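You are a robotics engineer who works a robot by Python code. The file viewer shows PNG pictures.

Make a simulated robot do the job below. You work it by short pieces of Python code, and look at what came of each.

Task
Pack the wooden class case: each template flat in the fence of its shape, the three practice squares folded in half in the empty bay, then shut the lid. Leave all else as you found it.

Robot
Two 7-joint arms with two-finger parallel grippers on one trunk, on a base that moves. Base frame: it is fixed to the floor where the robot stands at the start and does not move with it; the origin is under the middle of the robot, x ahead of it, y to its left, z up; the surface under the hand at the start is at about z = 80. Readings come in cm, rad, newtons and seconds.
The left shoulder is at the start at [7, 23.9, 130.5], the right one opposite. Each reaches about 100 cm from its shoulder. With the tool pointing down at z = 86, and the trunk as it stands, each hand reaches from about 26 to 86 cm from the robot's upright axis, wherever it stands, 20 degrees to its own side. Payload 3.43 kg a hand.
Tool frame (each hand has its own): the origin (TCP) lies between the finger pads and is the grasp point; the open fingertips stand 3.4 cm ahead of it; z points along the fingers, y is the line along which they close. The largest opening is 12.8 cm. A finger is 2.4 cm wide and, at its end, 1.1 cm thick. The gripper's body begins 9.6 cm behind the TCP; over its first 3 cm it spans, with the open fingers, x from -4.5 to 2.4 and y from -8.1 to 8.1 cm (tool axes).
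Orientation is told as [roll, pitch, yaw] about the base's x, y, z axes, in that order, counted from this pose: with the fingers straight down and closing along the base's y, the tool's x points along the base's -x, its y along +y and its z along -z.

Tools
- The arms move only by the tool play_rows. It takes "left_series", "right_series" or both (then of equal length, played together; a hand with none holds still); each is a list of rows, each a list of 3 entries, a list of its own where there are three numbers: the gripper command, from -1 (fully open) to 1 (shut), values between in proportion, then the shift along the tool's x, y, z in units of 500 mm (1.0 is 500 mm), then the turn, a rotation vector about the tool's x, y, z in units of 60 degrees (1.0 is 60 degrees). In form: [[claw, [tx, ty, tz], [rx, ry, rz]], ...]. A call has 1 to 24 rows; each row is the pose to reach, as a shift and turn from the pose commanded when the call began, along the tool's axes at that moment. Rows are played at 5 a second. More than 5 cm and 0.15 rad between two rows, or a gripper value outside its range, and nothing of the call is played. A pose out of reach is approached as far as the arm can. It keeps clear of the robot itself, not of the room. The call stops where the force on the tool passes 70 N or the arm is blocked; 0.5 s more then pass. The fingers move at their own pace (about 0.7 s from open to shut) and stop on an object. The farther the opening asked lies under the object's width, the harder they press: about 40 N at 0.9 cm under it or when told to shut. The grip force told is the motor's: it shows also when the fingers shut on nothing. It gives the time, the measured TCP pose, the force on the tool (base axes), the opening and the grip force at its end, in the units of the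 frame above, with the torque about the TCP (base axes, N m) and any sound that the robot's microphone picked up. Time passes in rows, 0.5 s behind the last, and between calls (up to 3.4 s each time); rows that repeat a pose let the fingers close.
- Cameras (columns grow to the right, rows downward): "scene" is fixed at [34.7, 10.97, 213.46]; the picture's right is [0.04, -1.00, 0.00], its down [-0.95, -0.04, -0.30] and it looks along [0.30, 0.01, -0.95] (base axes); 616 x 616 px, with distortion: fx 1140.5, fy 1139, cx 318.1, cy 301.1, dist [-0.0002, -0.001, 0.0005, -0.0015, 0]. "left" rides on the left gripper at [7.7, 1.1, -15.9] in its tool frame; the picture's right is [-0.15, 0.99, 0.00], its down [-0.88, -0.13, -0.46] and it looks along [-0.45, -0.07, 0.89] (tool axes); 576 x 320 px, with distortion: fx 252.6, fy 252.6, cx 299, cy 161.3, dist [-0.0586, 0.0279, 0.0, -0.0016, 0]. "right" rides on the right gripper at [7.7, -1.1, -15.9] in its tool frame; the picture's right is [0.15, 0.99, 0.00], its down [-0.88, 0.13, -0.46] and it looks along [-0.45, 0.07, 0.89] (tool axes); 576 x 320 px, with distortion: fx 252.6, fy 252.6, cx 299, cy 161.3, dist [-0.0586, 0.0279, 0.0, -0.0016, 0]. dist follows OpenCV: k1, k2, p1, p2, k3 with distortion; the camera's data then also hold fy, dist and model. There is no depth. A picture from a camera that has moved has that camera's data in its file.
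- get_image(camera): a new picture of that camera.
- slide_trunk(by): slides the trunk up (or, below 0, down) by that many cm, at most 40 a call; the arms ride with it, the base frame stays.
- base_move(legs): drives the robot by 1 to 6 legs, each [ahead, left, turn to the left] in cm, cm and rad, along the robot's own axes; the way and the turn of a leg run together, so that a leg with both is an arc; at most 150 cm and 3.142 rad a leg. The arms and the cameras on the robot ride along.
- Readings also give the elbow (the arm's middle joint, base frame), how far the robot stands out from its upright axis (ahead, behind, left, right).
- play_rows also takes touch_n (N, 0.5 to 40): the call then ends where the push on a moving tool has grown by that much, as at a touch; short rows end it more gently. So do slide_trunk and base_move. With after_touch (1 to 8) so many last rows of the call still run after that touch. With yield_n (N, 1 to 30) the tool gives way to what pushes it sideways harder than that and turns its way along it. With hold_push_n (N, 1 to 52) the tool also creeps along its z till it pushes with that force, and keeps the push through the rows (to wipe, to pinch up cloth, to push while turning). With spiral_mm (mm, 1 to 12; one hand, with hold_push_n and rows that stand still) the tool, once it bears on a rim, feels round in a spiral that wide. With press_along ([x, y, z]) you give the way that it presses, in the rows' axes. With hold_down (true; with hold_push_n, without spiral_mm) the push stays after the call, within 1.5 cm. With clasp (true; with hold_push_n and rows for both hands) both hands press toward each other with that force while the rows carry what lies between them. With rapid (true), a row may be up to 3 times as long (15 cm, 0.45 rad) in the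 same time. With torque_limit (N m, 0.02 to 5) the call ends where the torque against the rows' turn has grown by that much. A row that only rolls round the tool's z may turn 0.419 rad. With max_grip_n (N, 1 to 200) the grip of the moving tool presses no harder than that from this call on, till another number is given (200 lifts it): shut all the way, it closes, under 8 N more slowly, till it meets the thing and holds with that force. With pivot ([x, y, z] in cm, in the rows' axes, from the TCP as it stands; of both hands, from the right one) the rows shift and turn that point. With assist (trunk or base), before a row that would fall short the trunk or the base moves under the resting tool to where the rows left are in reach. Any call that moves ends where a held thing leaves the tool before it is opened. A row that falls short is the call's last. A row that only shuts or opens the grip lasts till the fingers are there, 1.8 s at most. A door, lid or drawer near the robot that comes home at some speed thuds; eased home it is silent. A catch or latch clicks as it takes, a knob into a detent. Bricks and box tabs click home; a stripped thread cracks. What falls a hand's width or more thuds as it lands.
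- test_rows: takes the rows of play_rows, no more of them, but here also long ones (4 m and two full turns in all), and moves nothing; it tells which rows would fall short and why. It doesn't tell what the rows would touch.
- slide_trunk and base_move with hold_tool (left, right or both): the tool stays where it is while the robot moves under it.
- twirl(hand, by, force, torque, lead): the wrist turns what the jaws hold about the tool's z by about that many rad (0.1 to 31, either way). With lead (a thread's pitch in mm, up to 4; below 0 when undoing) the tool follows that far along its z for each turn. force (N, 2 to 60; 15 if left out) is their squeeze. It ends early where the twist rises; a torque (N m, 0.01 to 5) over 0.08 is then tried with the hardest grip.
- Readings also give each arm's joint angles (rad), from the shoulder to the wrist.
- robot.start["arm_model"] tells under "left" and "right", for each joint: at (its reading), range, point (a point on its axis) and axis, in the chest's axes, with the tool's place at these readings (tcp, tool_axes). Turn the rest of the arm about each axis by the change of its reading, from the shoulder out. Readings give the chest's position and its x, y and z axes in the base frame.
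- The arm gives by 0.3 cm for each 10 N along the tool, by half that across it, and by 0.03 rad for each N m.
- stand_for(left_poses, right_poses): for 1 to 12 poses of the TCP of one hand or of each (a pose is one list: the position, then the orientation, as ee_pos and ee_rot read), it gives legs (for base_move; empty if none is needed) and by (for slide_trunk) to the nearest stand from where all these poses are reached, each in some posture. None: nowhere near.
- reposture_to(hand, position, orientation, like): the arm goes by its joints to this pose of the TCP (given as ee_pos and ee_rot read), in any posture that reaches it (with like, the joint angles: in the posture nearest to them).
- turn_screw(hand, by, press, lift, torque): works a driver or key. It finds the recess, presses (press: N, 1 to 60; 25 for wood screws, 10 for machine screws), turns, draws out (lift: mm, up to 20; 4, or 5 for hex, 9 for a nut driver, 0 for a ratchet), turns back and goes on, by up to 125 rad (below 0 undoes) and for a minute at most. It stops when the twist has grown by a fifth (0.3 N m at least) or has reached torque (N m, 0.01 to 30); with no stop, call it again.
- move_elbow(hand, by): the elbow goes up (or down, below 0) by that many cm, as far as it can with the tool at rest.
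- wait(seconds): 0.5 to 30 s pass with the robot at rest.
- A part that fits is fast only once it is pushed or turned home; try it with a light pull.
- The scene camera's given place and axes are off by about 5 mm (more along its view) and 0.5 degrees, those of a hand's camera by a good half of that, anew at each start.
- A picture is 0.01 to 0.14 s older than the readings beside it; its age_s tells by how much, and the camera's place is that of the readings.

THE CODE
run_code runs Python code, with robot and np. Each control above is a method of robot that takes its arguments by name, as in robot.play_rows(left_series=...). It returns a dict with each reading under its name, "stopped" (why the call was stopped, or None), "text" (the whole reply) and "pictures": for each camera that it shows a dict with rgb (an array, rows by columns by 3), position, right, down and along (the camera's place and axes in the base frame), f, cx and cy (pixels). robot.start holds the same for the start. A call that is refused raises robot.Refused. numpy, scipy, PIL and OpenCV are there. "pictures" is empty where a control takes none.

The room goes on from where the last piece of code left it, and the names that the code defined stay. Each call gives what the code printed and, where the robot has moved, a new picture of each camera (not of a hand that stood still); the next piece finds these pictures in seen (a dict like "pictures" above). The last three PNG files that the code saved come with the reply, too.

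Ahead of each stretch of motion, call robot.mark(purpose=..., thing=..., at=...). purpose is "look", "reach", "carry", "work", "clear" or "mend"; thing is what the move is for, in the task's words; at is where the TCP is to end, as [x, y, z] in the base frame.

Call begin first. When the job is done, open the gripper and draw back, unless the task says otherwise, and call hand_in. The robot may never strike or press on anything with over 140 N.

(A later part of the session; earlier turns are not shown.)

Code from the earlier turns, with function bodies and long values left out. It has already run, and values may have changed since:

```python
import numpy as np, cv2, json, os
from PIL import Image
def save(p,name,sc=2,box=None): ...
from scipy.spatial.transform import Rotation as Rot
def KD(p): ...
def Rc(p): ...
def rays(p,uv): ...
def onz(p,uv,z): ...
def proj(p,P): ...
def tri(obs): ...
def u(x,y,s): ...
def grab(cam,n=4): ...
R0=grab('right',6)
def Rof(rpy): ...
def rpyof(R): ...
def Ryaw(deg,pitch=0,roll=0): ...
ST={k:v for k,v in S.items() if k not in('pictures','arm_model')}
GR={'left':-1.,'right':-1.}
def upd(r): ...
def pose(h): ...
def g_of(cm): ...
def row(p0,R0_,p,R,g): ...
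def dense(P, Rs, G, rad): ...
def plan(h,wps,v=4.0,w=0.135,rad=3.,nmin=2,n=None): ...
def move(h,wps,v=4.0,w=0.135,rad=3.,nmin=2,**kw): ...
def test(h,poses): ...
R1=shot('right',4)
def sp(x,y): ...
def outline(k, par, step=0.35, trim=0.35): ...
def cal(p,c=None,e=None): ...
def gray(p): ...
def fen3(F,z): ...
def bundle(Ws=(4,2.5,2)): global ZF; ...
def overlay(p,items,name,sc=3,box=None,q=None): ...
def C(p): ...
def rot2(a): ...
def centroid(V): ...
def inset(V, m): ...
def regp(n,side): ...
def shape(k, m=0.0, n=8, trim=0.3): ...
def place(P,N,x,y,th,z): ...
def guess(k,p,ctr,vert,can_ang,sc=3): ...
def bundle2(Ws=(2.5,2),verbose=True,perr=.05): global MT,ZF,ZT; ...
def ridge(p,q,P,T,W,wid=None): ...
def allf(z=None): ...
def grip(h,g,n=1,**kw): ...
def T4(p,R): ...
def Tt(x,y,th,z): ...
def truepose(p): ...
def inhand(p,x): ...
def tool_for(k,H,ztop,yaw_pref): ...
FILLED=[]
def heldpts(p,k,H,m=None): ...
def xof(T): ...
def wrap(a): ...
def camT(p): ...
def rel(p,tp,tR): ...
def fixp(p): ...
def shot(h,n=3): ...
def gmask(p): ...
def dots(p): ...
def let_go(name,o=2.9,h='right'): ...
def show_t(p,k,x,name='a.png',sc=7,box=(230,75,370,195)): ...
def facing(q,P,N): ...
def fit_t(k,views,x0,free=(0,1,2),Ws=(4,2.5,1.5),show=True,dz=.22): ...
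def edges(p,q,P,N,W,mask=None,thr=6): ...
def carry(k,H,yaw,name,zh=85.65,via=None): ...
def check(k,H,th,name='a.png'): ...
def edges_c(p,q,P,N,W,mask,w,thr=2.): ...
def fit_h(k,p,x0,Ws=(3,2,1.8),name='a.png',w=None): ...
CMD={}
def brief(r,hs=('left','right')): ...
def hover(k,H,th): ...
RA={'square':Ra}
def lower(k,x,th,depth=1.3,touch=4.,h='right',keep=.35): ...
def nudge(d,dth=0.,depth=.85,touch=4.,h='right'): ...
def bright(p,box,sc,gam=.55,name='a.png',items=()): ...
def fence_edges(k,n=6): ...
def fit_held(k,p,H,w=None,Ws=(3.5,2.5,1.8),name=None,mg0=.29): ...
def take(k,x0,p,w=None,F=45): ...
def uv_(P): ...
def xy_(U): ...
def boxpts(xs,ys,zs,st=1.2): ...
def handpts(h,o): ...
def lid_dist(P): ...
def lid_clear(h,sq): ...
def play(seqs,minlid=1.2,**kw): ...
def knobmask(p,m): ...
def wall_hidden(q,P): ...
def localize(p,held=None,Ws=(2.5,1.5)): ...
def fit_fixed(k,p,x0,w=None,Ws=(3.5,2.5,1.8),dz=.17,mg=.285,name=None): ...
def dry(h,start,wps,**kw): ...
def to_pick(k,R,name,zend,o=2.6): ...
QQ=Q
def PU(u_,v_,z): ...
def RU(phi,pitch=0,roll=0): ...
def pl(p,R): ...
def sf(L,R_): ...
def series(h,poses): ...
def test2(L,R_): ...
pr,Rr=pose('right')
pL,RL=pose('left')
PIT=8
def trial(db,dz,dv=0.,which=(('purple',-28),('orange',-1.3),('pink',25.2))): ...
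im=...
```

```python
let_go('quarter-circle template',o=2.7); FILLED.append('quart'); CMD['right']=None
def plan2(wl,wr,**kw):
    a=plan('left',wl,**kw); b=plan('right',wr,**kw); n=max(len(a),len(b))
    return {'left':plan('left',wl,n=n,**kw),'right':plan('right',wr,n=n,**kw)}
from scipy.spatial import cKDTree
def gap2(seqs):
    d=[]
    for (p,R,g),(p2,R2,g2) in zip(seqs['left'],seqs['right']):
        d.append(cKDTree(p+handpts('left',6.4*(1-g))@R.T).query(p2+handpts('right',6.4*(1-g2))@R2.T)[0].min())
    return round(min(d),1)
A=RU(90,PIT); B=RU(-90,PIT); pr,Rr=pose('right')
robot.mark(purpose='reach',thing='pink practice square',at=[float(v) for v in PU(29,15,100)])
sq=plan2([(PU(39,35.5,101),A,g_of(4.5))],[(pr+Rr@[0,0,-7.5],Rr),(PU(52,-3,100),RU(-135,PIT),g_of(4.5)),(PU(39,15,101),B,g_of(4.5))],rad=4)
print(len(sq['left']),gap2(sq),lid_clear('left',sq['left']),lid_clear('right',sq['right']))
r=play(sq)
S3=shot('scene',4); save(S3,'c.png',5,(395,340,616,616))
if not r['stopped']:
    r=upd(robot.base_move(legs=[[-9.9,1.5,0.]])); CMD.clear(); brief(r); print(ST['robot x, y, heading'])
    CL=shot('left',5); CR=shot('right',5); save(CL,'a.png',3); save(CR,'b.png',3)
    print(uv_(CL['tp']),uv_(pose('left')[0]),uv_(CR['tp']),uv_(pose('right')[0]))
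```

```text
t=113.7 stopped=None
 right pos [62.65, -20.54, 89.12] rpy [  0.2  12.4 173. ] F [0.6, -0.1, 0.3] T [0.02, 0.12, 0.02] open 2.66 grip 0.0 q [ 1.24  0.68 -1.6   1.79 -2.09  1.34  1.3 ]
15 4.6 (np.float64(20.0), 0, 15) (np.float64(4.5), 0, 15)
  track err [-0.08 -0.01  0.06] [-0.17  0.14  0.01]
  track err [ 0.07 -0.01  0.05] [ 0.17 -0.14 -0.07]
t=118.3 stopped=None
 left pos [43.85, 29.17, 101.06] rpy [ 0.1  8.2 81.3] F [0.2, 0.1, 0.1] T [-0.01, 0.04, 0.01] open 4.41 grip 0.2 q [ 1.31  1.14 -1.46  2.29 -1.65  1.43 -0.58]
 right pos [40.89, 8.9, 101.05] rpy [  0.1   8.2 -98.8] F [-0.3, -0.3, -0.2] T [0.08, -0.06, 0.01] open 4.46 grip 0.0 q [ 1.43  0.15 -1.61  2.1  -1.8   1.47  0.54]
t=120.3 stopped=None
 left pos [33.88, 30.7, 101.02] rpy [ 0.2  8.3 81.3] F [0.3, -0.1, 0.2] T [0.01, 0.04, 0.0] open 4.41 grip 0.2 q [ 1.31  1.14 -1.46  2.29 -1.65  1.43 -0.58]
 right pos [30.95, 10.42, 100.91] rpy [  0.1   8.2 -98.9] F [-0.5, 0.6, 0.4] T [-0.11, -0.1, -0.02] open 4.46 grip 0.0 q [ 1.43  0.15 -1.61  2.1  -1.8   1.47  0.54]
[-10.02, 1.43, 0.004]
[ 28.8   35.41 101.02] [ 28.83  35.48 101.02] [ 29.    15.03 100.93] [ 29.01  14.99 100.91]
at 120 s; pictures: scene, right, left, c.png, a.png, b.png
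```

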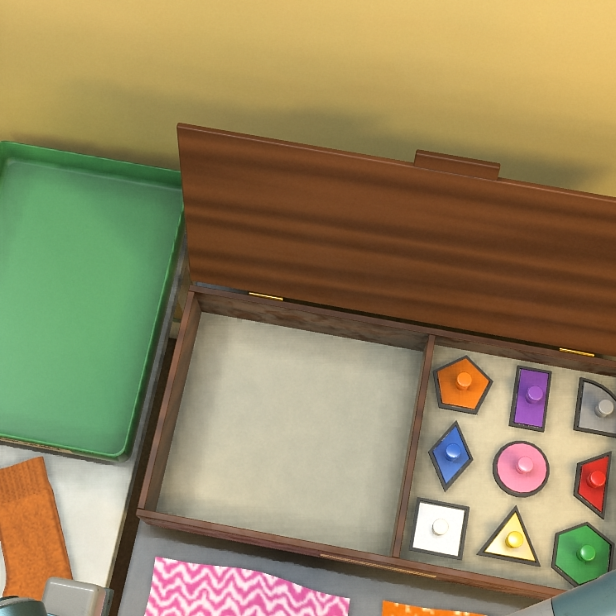

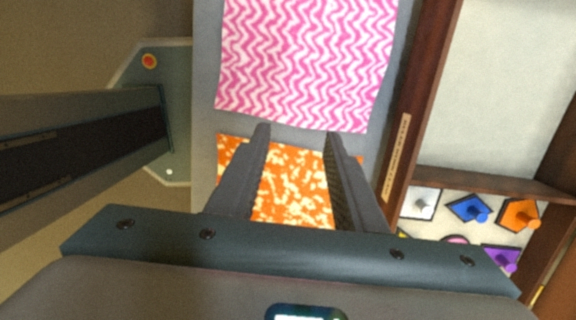

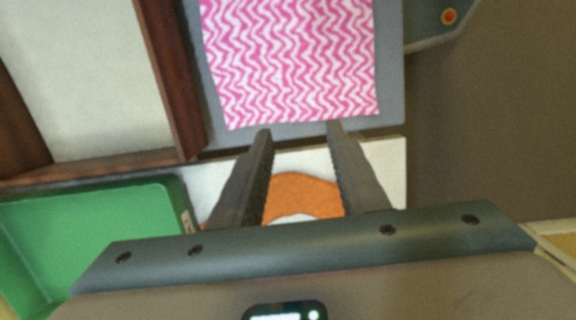

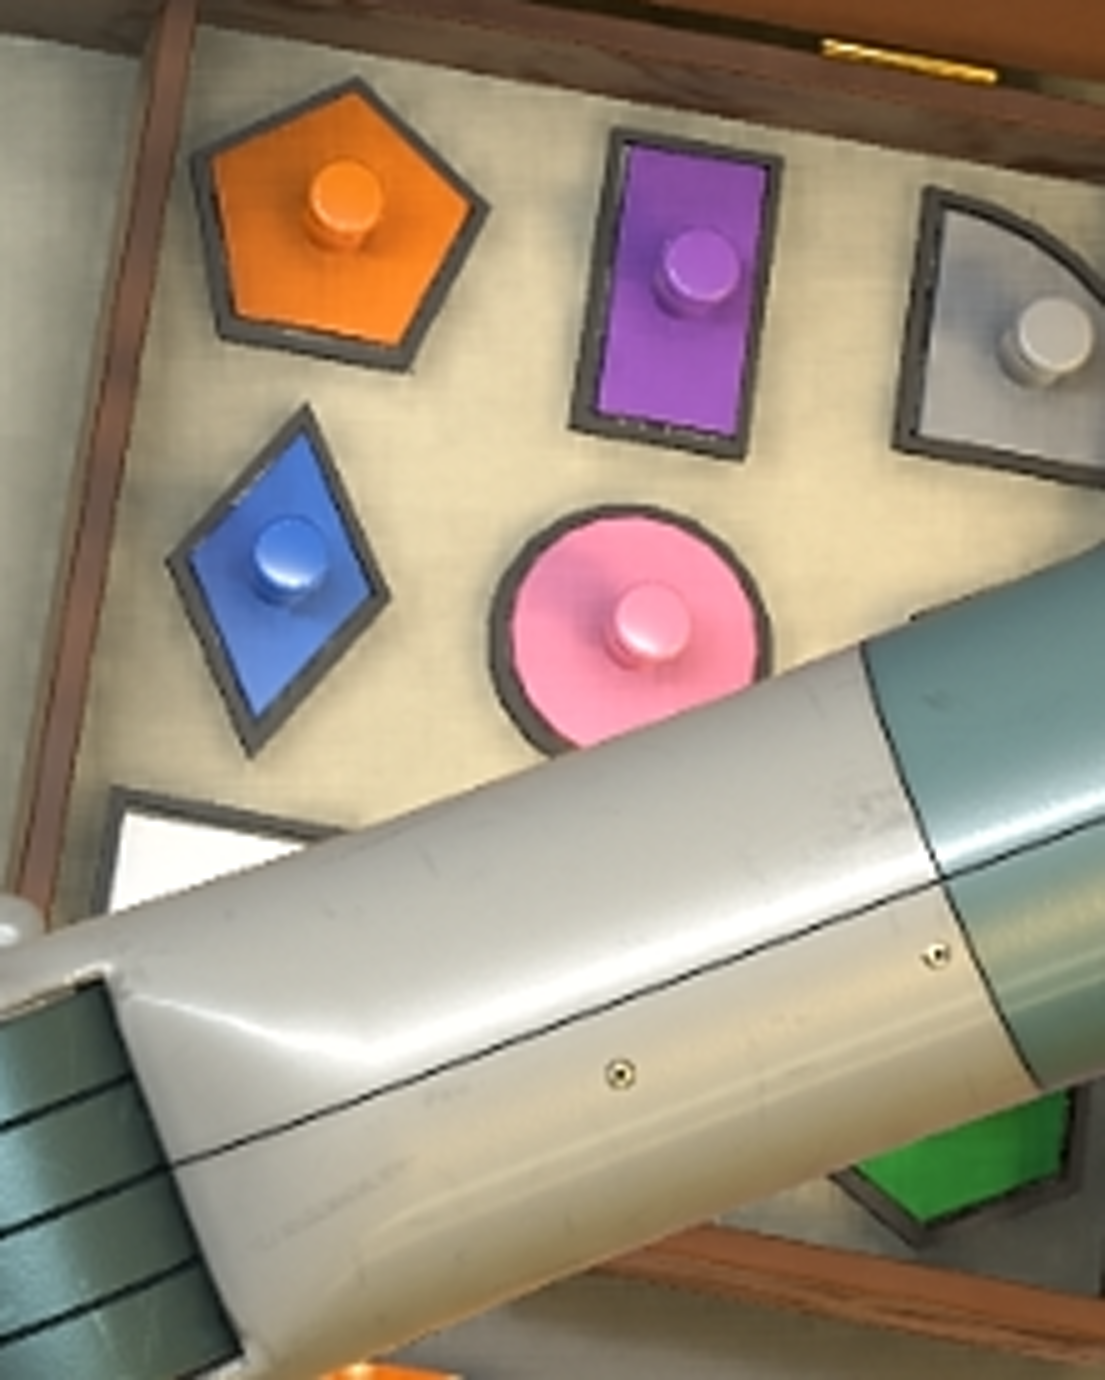

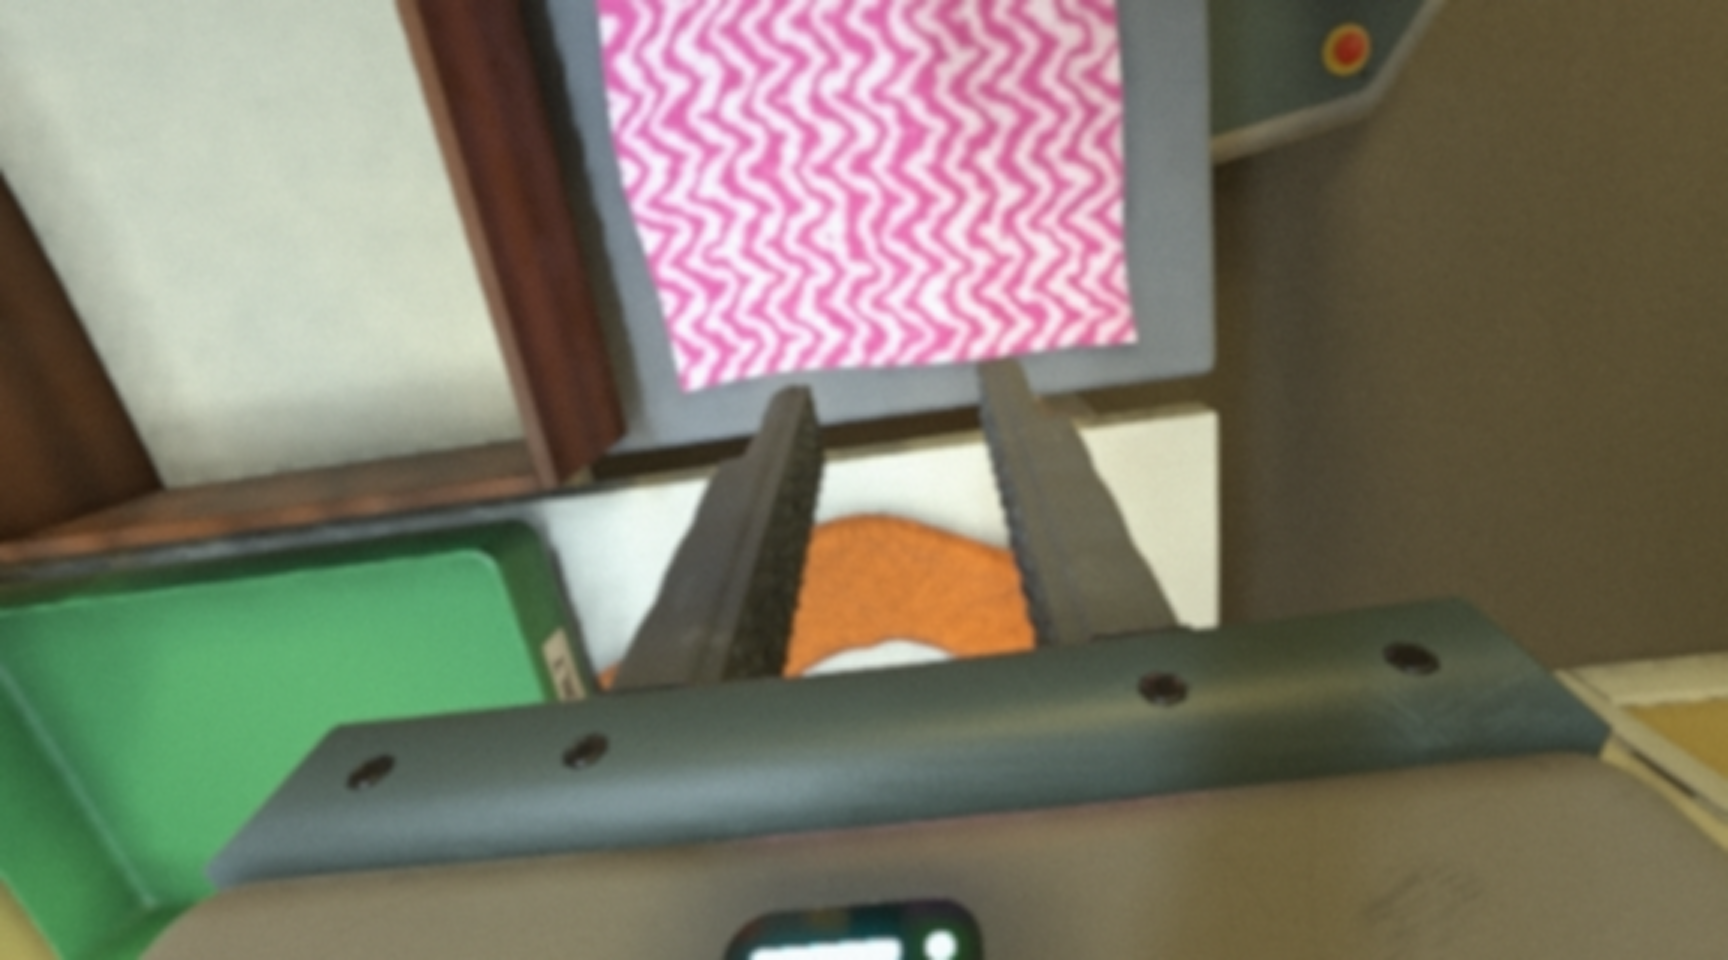

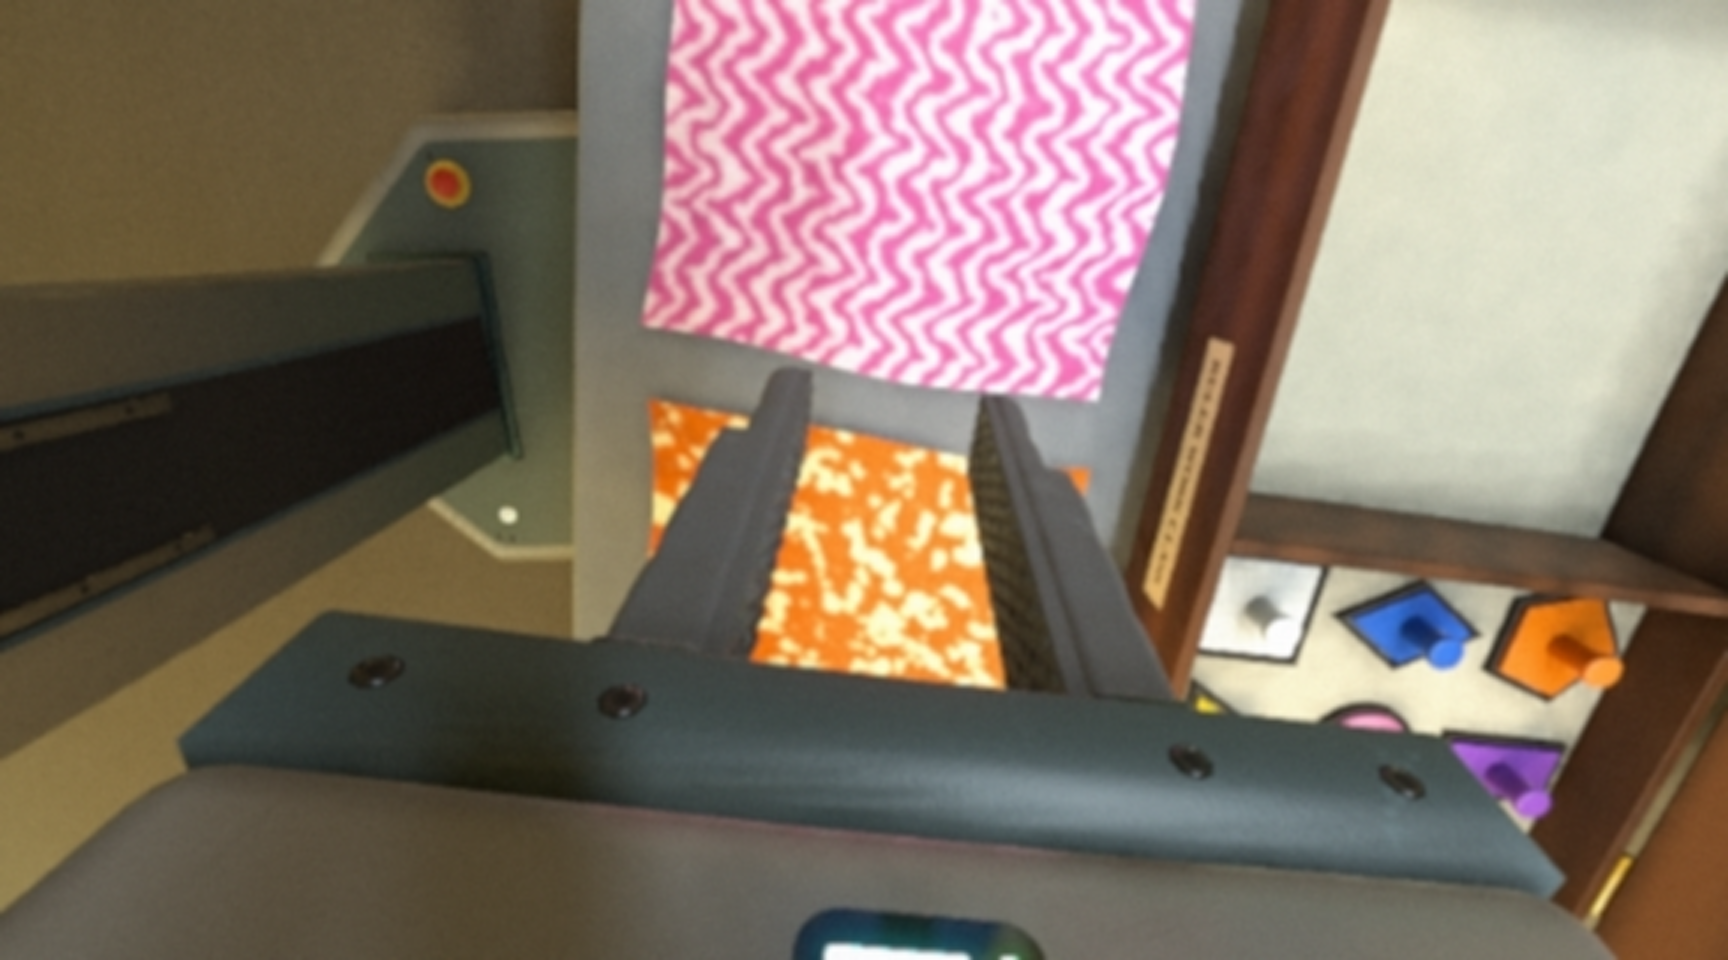

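```python
ZC=79.9
def corner(p,xy,sc=3,z=ZC): return uv_(onz(C(p),u(*xy,sc),z))
for nm,p,xy in(('farL',CL,(683,392)),('nearL',CL,(1137,342)),('midL',CL,(905,363)),('farR',CR,(1098,401)),('nearR',CR,(643,326)),('midR',CR,(880,381)),('or nearL',CR,(650,401)),('or farL',CR,(1090,468)),('table near',CR,(577,200)),('table nearL',CL,(1213,368))): print(nm,corner(p,xy))
localize(CR,Ws=(3,2,1.5)); print(corner(CR,(1098,401)),corner(CR,(643,326)))
def ortho(ps,u0,u1,v0,v1,z,sc=25,name=None,grid=True):
    # top view in the case's axes: up is +u, left is +v
    us=np.arange(u1,u0,-1/sc); vs=np.arange(v1,v0,-1/sc); UU,VV=np.meshgrid(us,vs,indexing='ij')
    P=xy_(np.c_[UU.ravel(),VV.ravel(),np.full(UU.size,z)]); outs=[]
    for p in ps:
        q=C(p); uv=proj(q,P); c=(P-q['position'])@Rc(q); bad=(c[:,2]<1)|(np.hypot(c[:,0],c[:,1])>1.6*c[:,2]); uv[bad]=-10
        uv=uv.astype(np.float32).reshape(*UU.shape,2)
        im=cv2.remap(p['rgb'],uv[...,0],uv[...,1],cv2.INTER_CUBIC)
        if grid:
            for a in range(int(np.ceil(u0/5))*5,int(u1)+1,5):
                y=int((u1-a)*sc); cv2.line(im,(0,y),(14,y),(0,255,255),2); cv2.putText(im,str(a),(16,y+5),0,.5,(0,255,255),1)
                for b in range(int(np.ceil(v0/5))*5,int(v1)+1,5): cv2.circle(im,(int((v1-b)*sc),y),2,(0,0,0),-1)
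            for b in range(int(np.ceil(v0/5))*5,int(v1)+1,5):
                x=int((v1-b)*sc); cv2.line(im,(x,0),(x,14),(0,255,255),2); cv2.putText(im,str(b),(x-8,30),0,.5,(0,255,255),1)
        outs.append(im)
    im=np.hstack(outs)
    if name: Image.fromarray(im).save(name)
    return im
_=ortho([CL,CR],14,44,10,40,ZC,name='a.png')
```

```text
farL [40.43 36.58 79.9 ]
nearL [17.24 37.24 79.9 ]
midL [28.9 36.7 79.9]
farR [40.19 13.75 79.9 ]
nearR [17.08 14.36 79.9 ]
midR [28.98 13.22 79.9 ]
or nearL [17.57 10.63 79.9 ]
or farL [40.58 10.16 79.9 ]
table near [13.76 19.83 79.9 ]
table nearL [13.45 39.07 79.9 ]
localize 78 [-0.04  0.04 -0.  ] [0.01 0.   0.  ] med 0.07
[40.15 13.79 79.9 ] [17.03 14.39 79.9 ]
at 120 s; pictures: a.png
```

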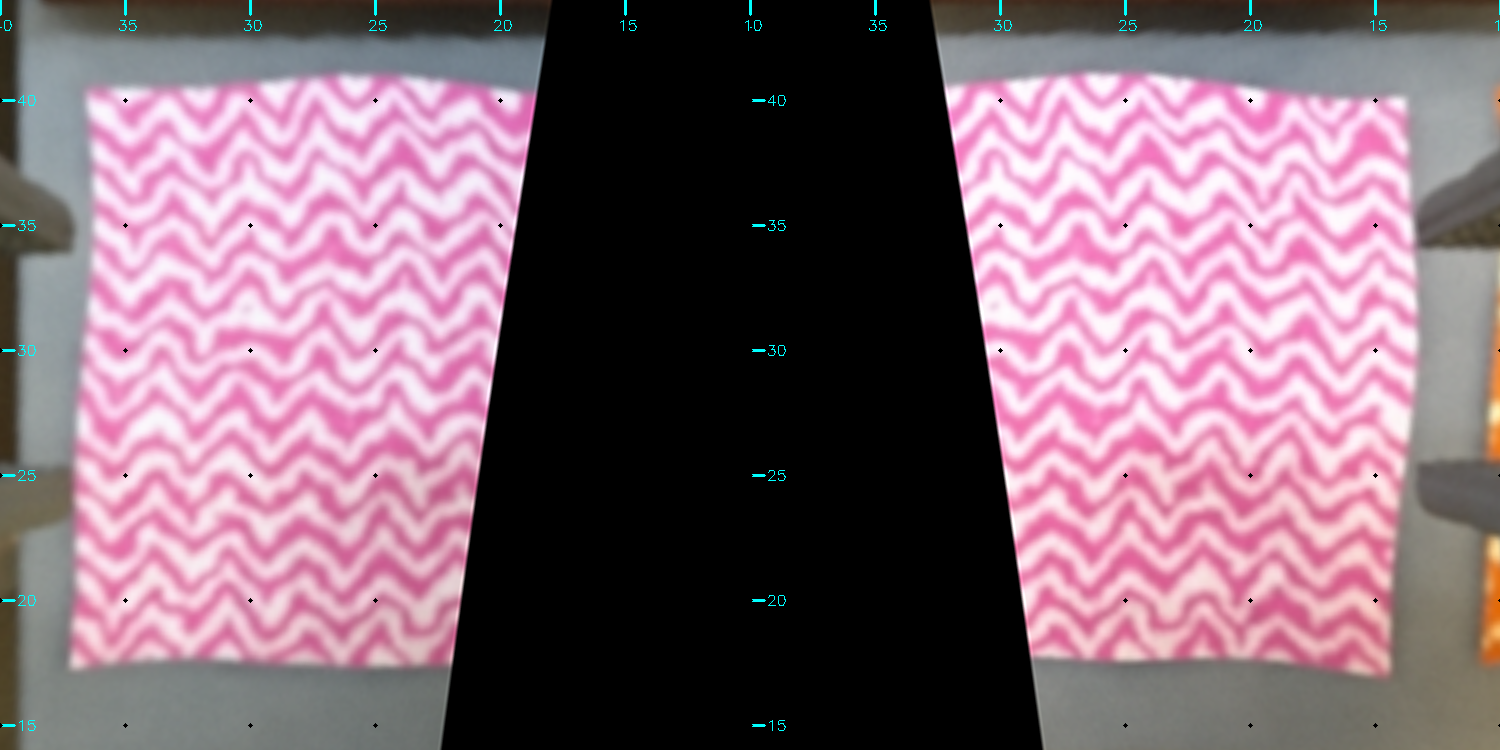

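```python
def tipP(u_,v_,z,R):
    # TCP whose fingertip centre lies over (u,v); z is the TCP's height
    p=PU(u_,v_,z); p[:2]-=(R@[0,0,3.4])[:2]; return p
def go_cloth(uL,vL,uR,vR,o=4.0,z=84.7):
    return play(plan2([(tipP(uL,vL,z,A),A,g_of(o))],[(tipP(uR,vR,z,B),B,g_of(o))],v=3.5))
robot.mark(purpose='reach',thing='pink practice square',at=[float(v) for v in tipP(28.8,15.5,83.9,B)])
r=go_cloth(29.0,34.5,28.8,15.5)
def pinch(o=4.0,push=6.):
    z=[[0,0,0],[0,0,0]]; rows=[[g_of(o)]+z]*5+[[g_of(o*.7)]+z,[g_of(o*.4)]+z,[1.]+z,[1.]+z]
    r=upd(robot.play_rows(left_series=rows,right_series=rows,hold_push_n=push,max_grip_n=45)); GR['left']=GR['right']=1.; CMD.clear(); brief(r); return r
robot.mark(purpose='work',thing='pink practice square',at=[float(v) for v in tipP(28.8,15.5,83.9,B)])
r=pinch()
CL=shot('left',3); CR=shot('right',3); save(CL,'a.png',3); save(CR,'b.png',3)
```

```text
track err [-0.03 -0.    0.02] [0.22 0.08 0.01]
  track err [-0.11 -0.04  0.03] [ 0.04 -0.24 -0.15]
t=122.1 stopped=None
 left pos [33.94, 30.17, 84.72] rpy [ 0.1  7.8 81.3] F [0.2, 0.2, 0.3] T [-0.04, 0.04, 0.02] open 4.1 grip 0.1 q [ 1.04  1.05 -1.59  2.11 -1.98  1.2  -0.61]
 right pos [30.64, 10.45, 84.73] rpy [  0.2   8.1 -98.8] F [-0.4, 0.0, 0.2] T [0.01, -0.08, 0.01] open 4.16 grip 0.0 q [ 1.18  0.15 -1.81  1.93 -2.1   1.32  0.45]
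t=125.0 stopped=None
 left pos [33.84, 30.0, 83.62] rpy [-0.3  7.8 81.3] F [0.1, 0.9, 6.7] T [0.04, 0.09, 0.01] open 0.0 grip 31.4 q [ 1.02  1.04 -1.6   2.1  -2.    1.18 -0.61]
 right pos [30.64, 10.68, 83.68] rpy [  0.    7.9 -98.8] F [-0.6, -0.7, 7.4] T [0.04, -0.06, 0.0] open 0.0 grip 29.3 q [ 1.17  0.14 -1.82  1.9  -2.11  1.31  0.44]
at 125 s; pictures: scene, right, left, a.png, b.png
```

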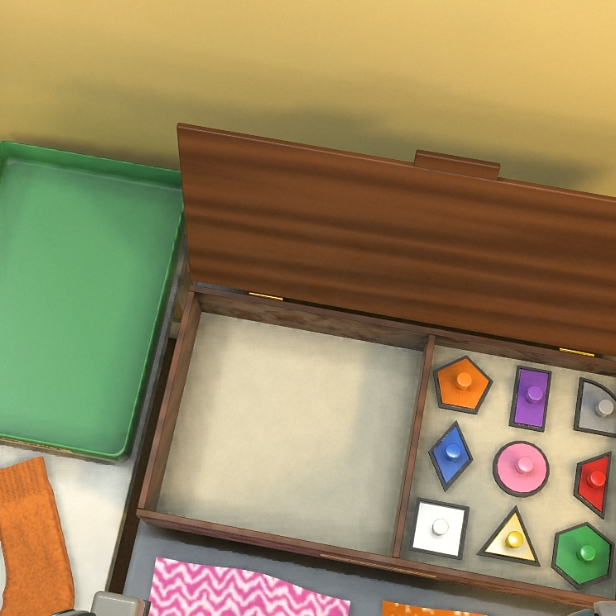

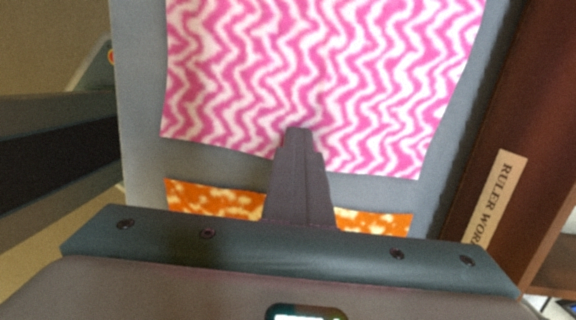

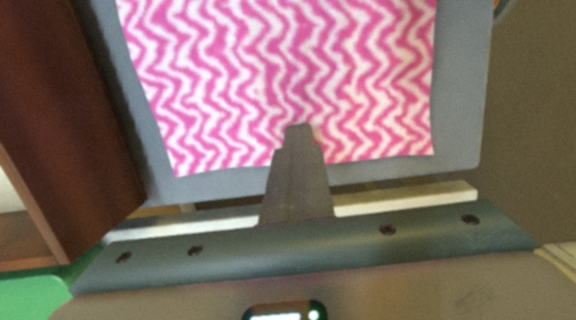

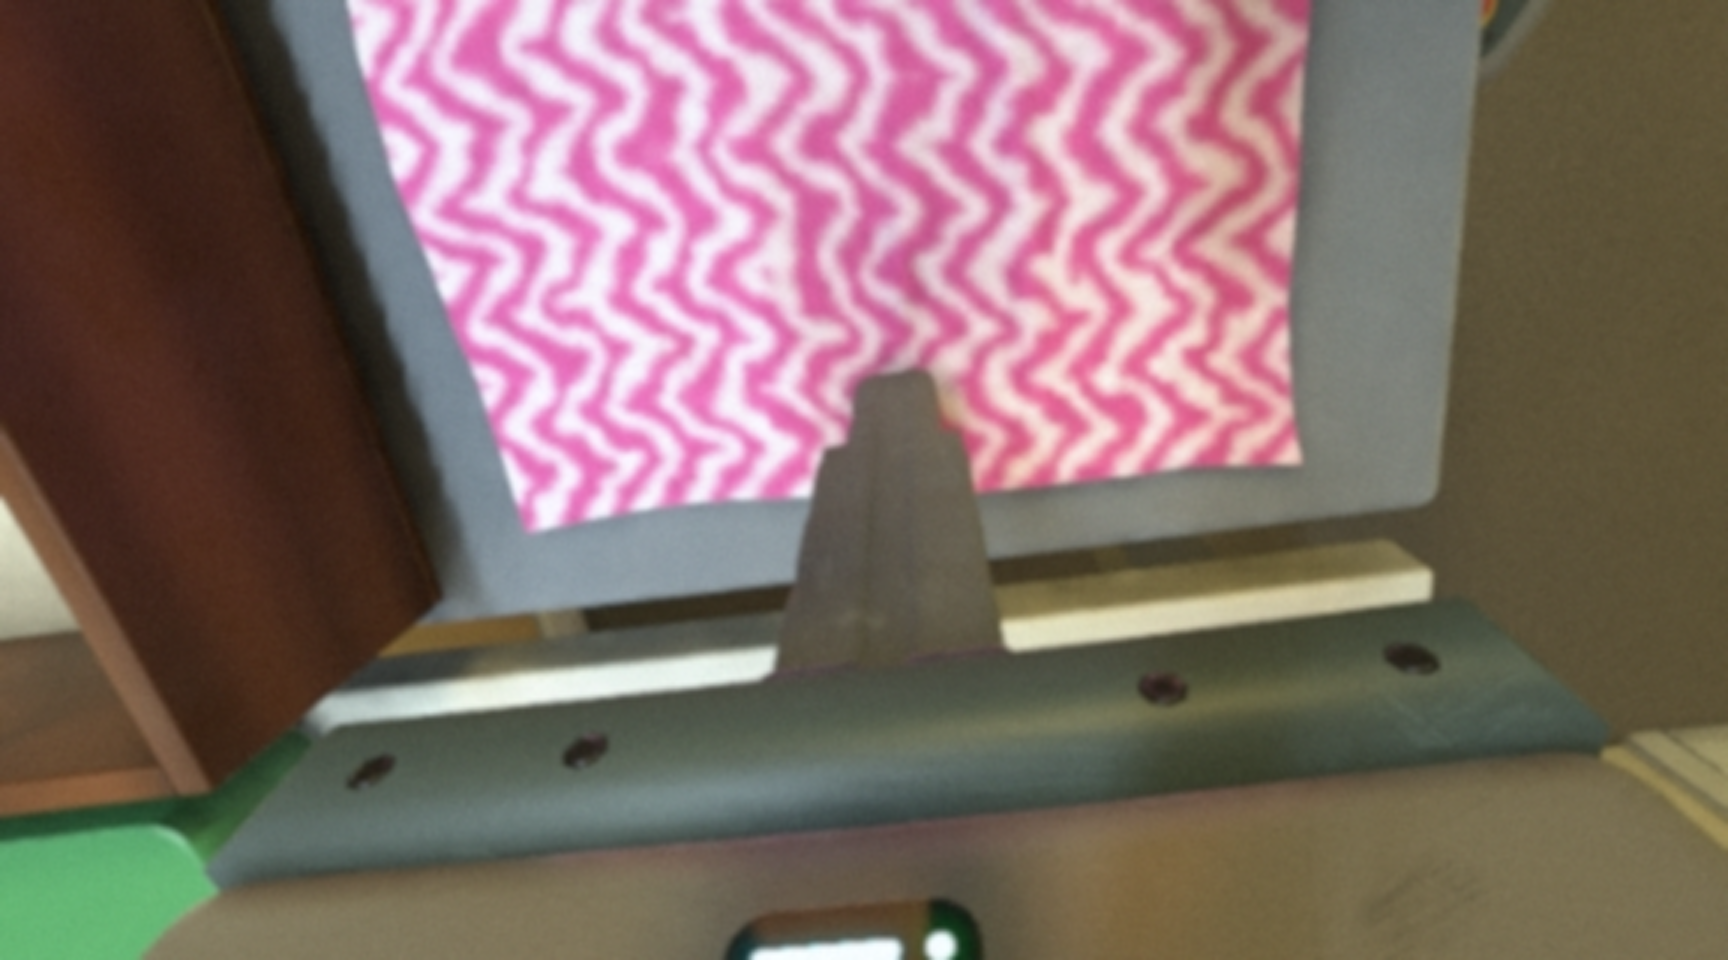

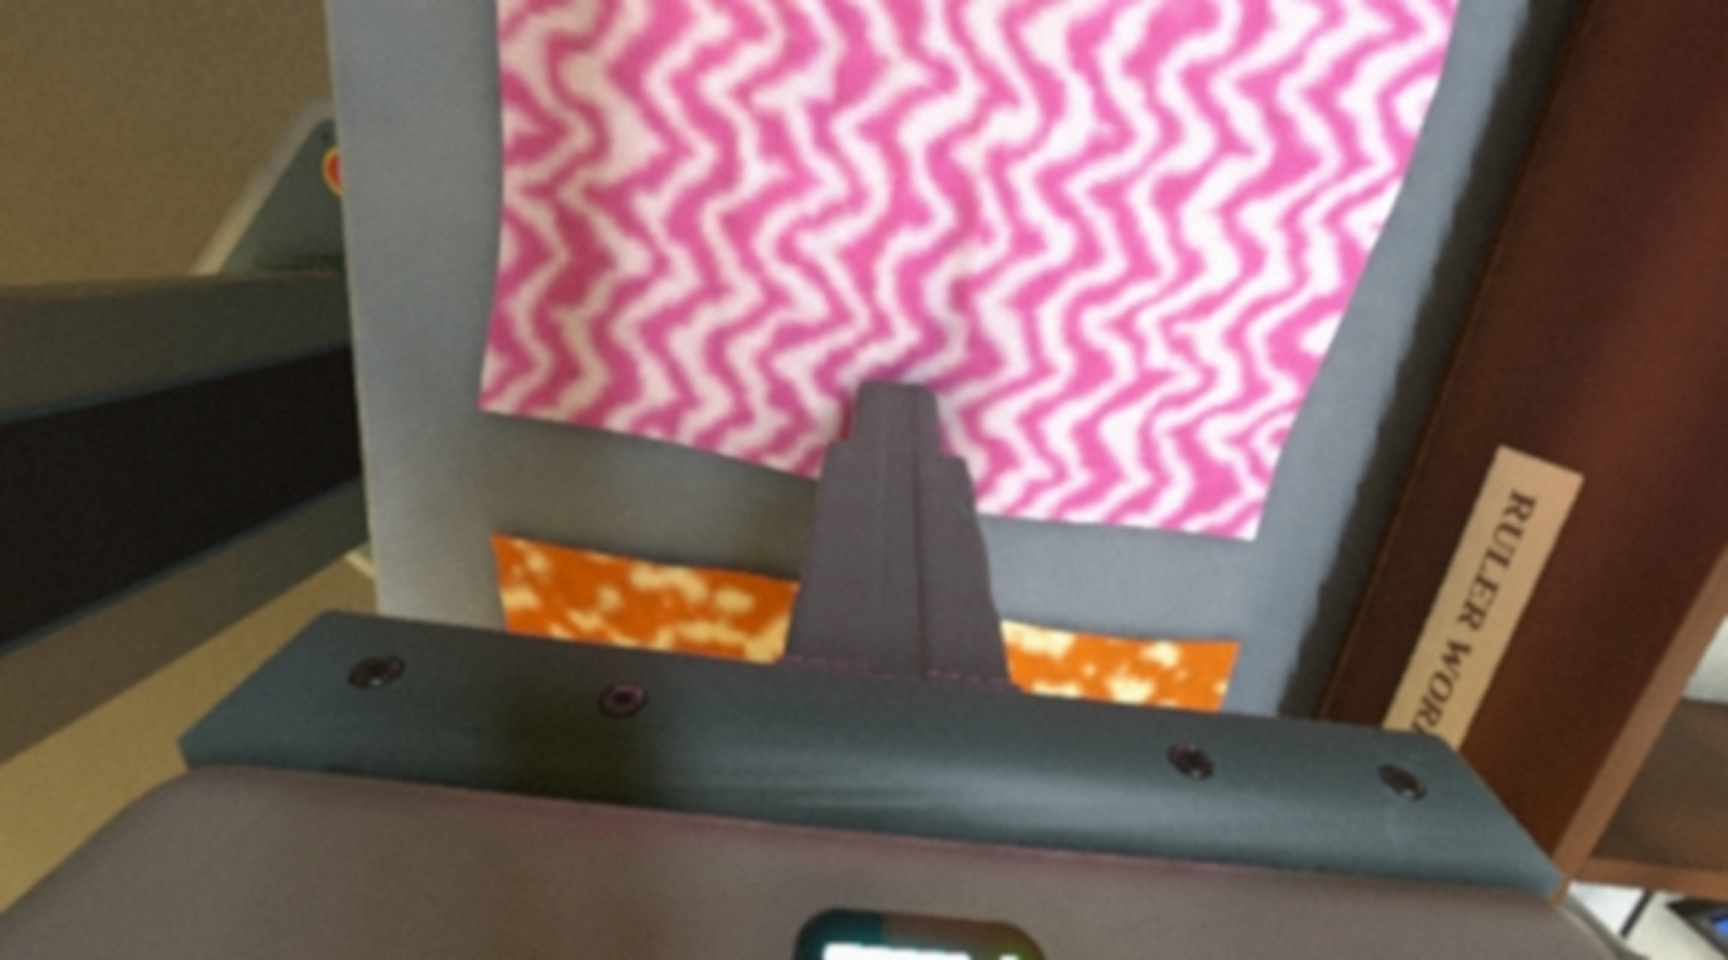

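```python
_=ortho([CL,CR],14,44,10,40,ZC,name='a.png')
save(CL,'b.png',8,(240,70,360,180)); save(CR,'c.png',8,(240,70,360,180))
print(r['text'])
```

```text
t: 125.0
left_ee_pos: [33.84, 30.0, 83.62]
left_ee_rot: [-0.005, 0.136, 1.419]
left_wrist_force: [0.1, 0.9, 6.7]
left_mean force: [0.22, 0.28, 1.73]
left_ft_torque: [0.04, 0.09, 0.01]
left_opening: 0.0
left_finger_force: 31.4
left_joint angles: [1.023, 1.038, -1.597, 2.096, -2.002, 1.178, -0.614]
left_elbow: [17.8, 60.8, 117.9]
right_ee_pos: [30.64, 10.68, 83.68]
right_ee_rot: [0.0, 0.138, -1.725]
right_wrist_force: [-0.6, -0.7, 7.4]
right_mean force: [-0.47, -0.15, 2.01]
right_ft_torque: [0.04, -0.06, 0.0]
right_opening: 0.0
right_finger_force: 29.3
right_joint angles: [1.168, 0.143, -1.817, 1.904, -2.114, 1.309, 0.44]
right_elbow: [36.0, -25.4, 113.3]
left joints allow a turn about the tool's z of: [2.443, -4.189]
right joints allow a turn about the tool's z of: [3.316, -4.014]
trunk travel left (down, up): [-78.7, 15.3]
robot x, y, heading: [-10.03, 1.43, 0.004]
stands out: [54.0, 30.0, 66.0, 34.0]
chest position: [-9.73, 1.73, 130.78]
chest axes: [[1.0, 0.0001, -0.0025], [-0.0001, 1.0, -0.0012], [0.0025, 0.0012, 1.0]]
at 125 s; pictures: a.png, b.png, c.png
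```

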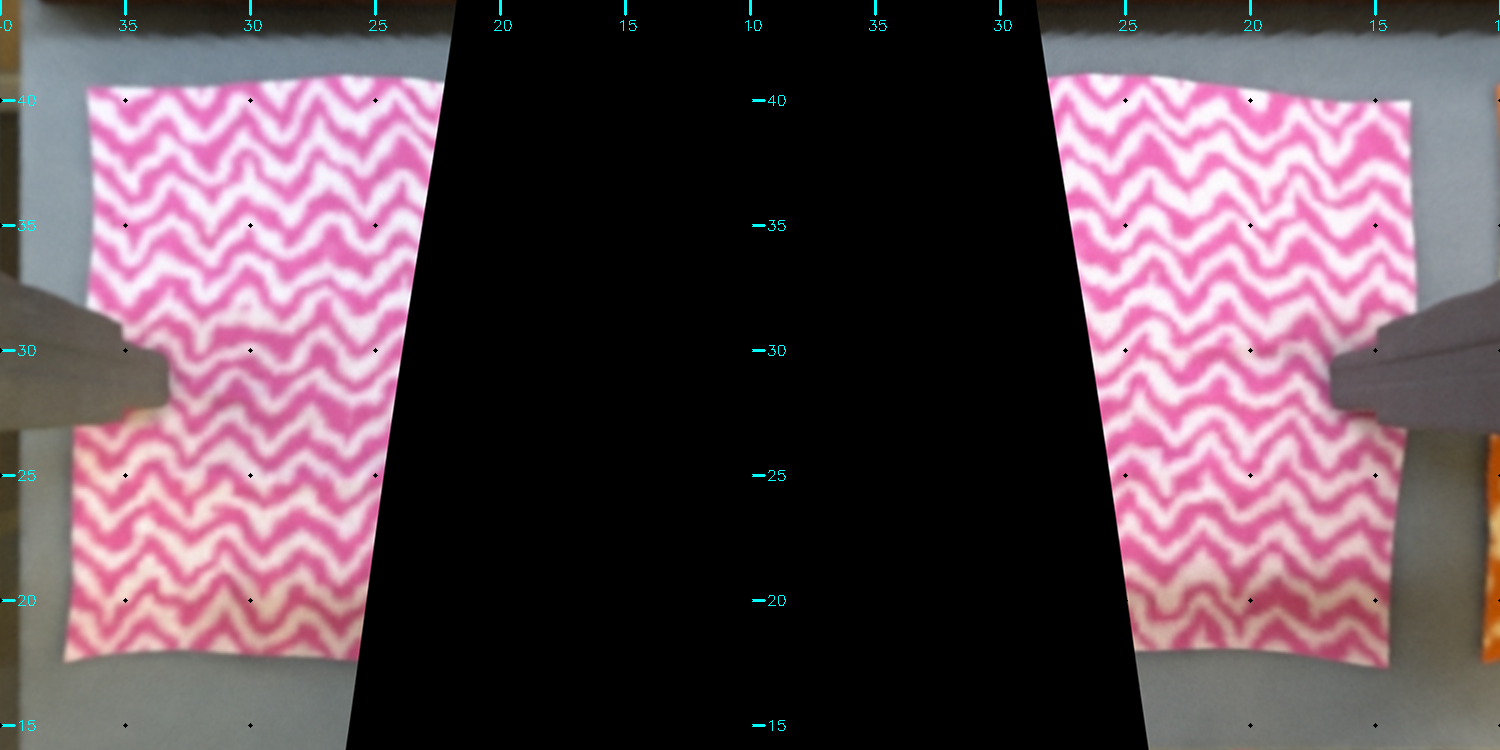

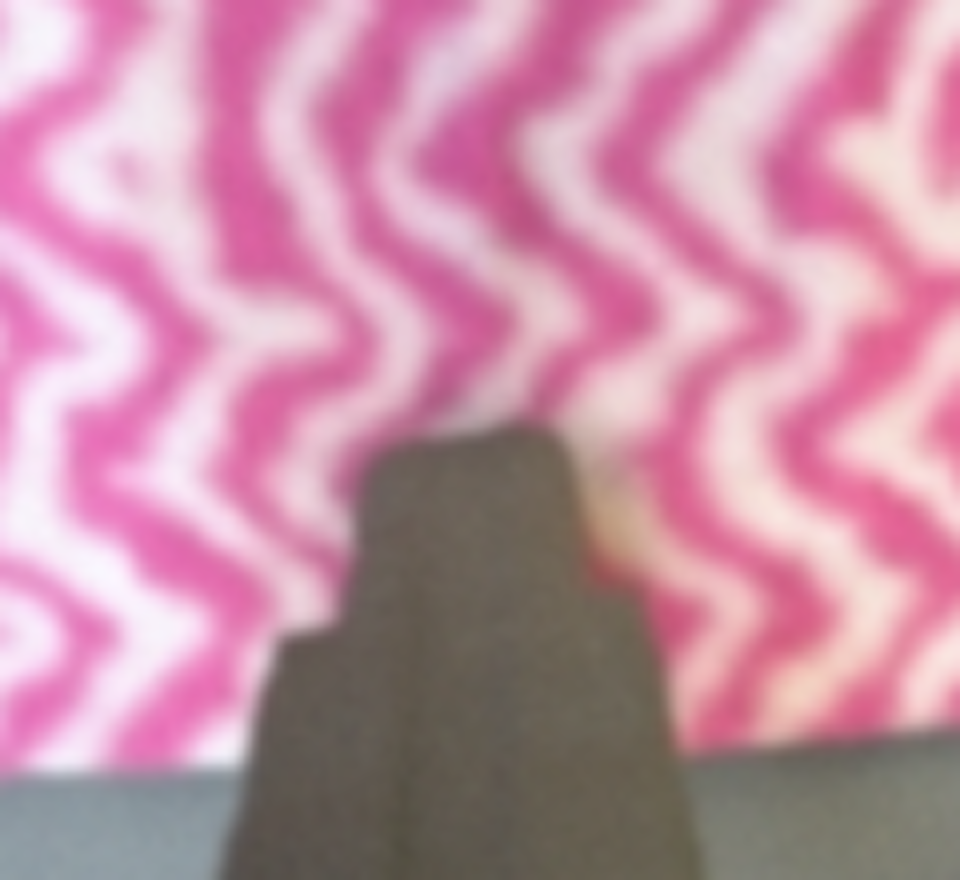

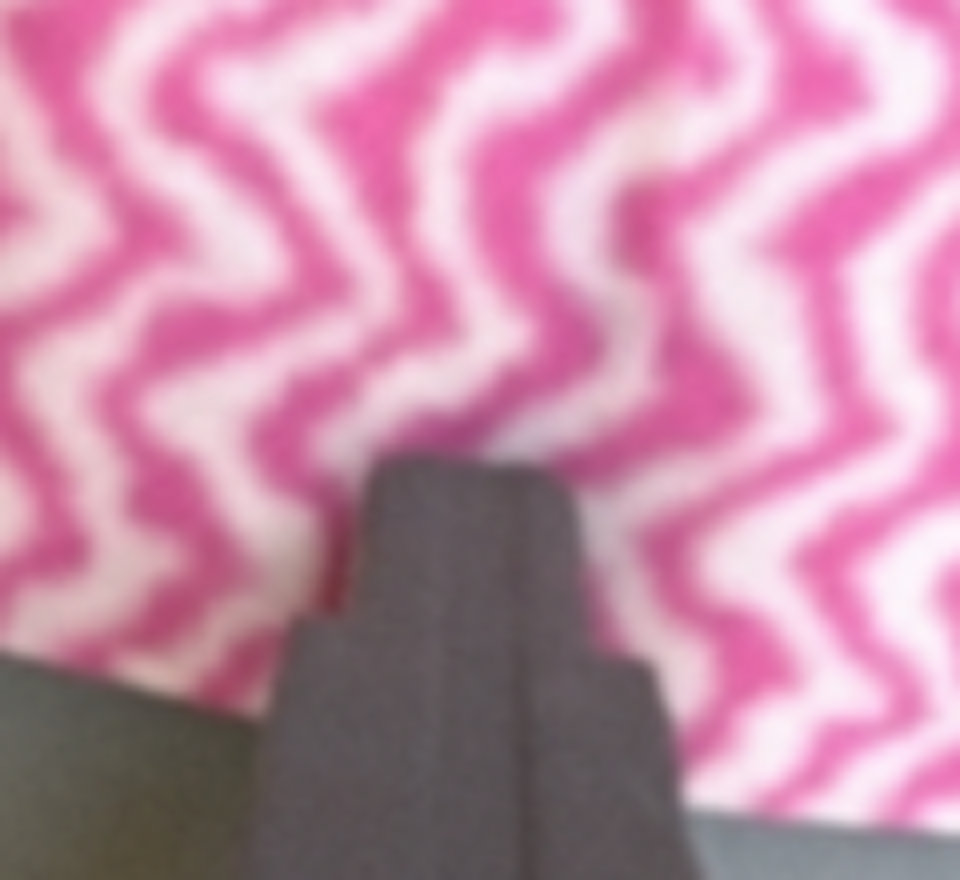

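```python
pL,RL=pose('left'); pR,RR=pose('right')
robot.mark(purpose='work',thing='pink practice square',at=[float(v) for v in pR+[0,0,5]])
r=play(plan2([(pL+[0,0,5],A)],[(pR+[0,0,5],B)],v=2.))
CL=shot('left',3); CR=shot('right',3); save(CL,'a.png',3); save(CR,'b.png',3)
```

```text
track err [ 0.05  0.04 -0.19] [-0.03  0.29 -0.02]
  track err [ 0.07  0.01 -0.24] [-0.09  0.01 -0.12]
t=126.6 stopped=None
 left pos [33.89, 30.04, 88.43] rpy [ 0.3  8.1 81.3] F [0.5, 0.4, -0.6] T [-0.09, 0.09, -0.01] open 0.0 grip 30.7 q [ 1.09  1.07 -1.55  2.17 -1.91  1.26 -0.61]
 right pos [30.71, 10.69, 88.44] rpy [  0.    7.9 -98.8] F [0.3, 0.1, -0.6] T [0.03, 0.06, 0.0] open 0.0 grip 29.0 q [ 1.23  0.15 -1.76  1.98 -2.04  1.37  0.47]
at 127 s; pictures: scene, right, left, a.png, b.png
```

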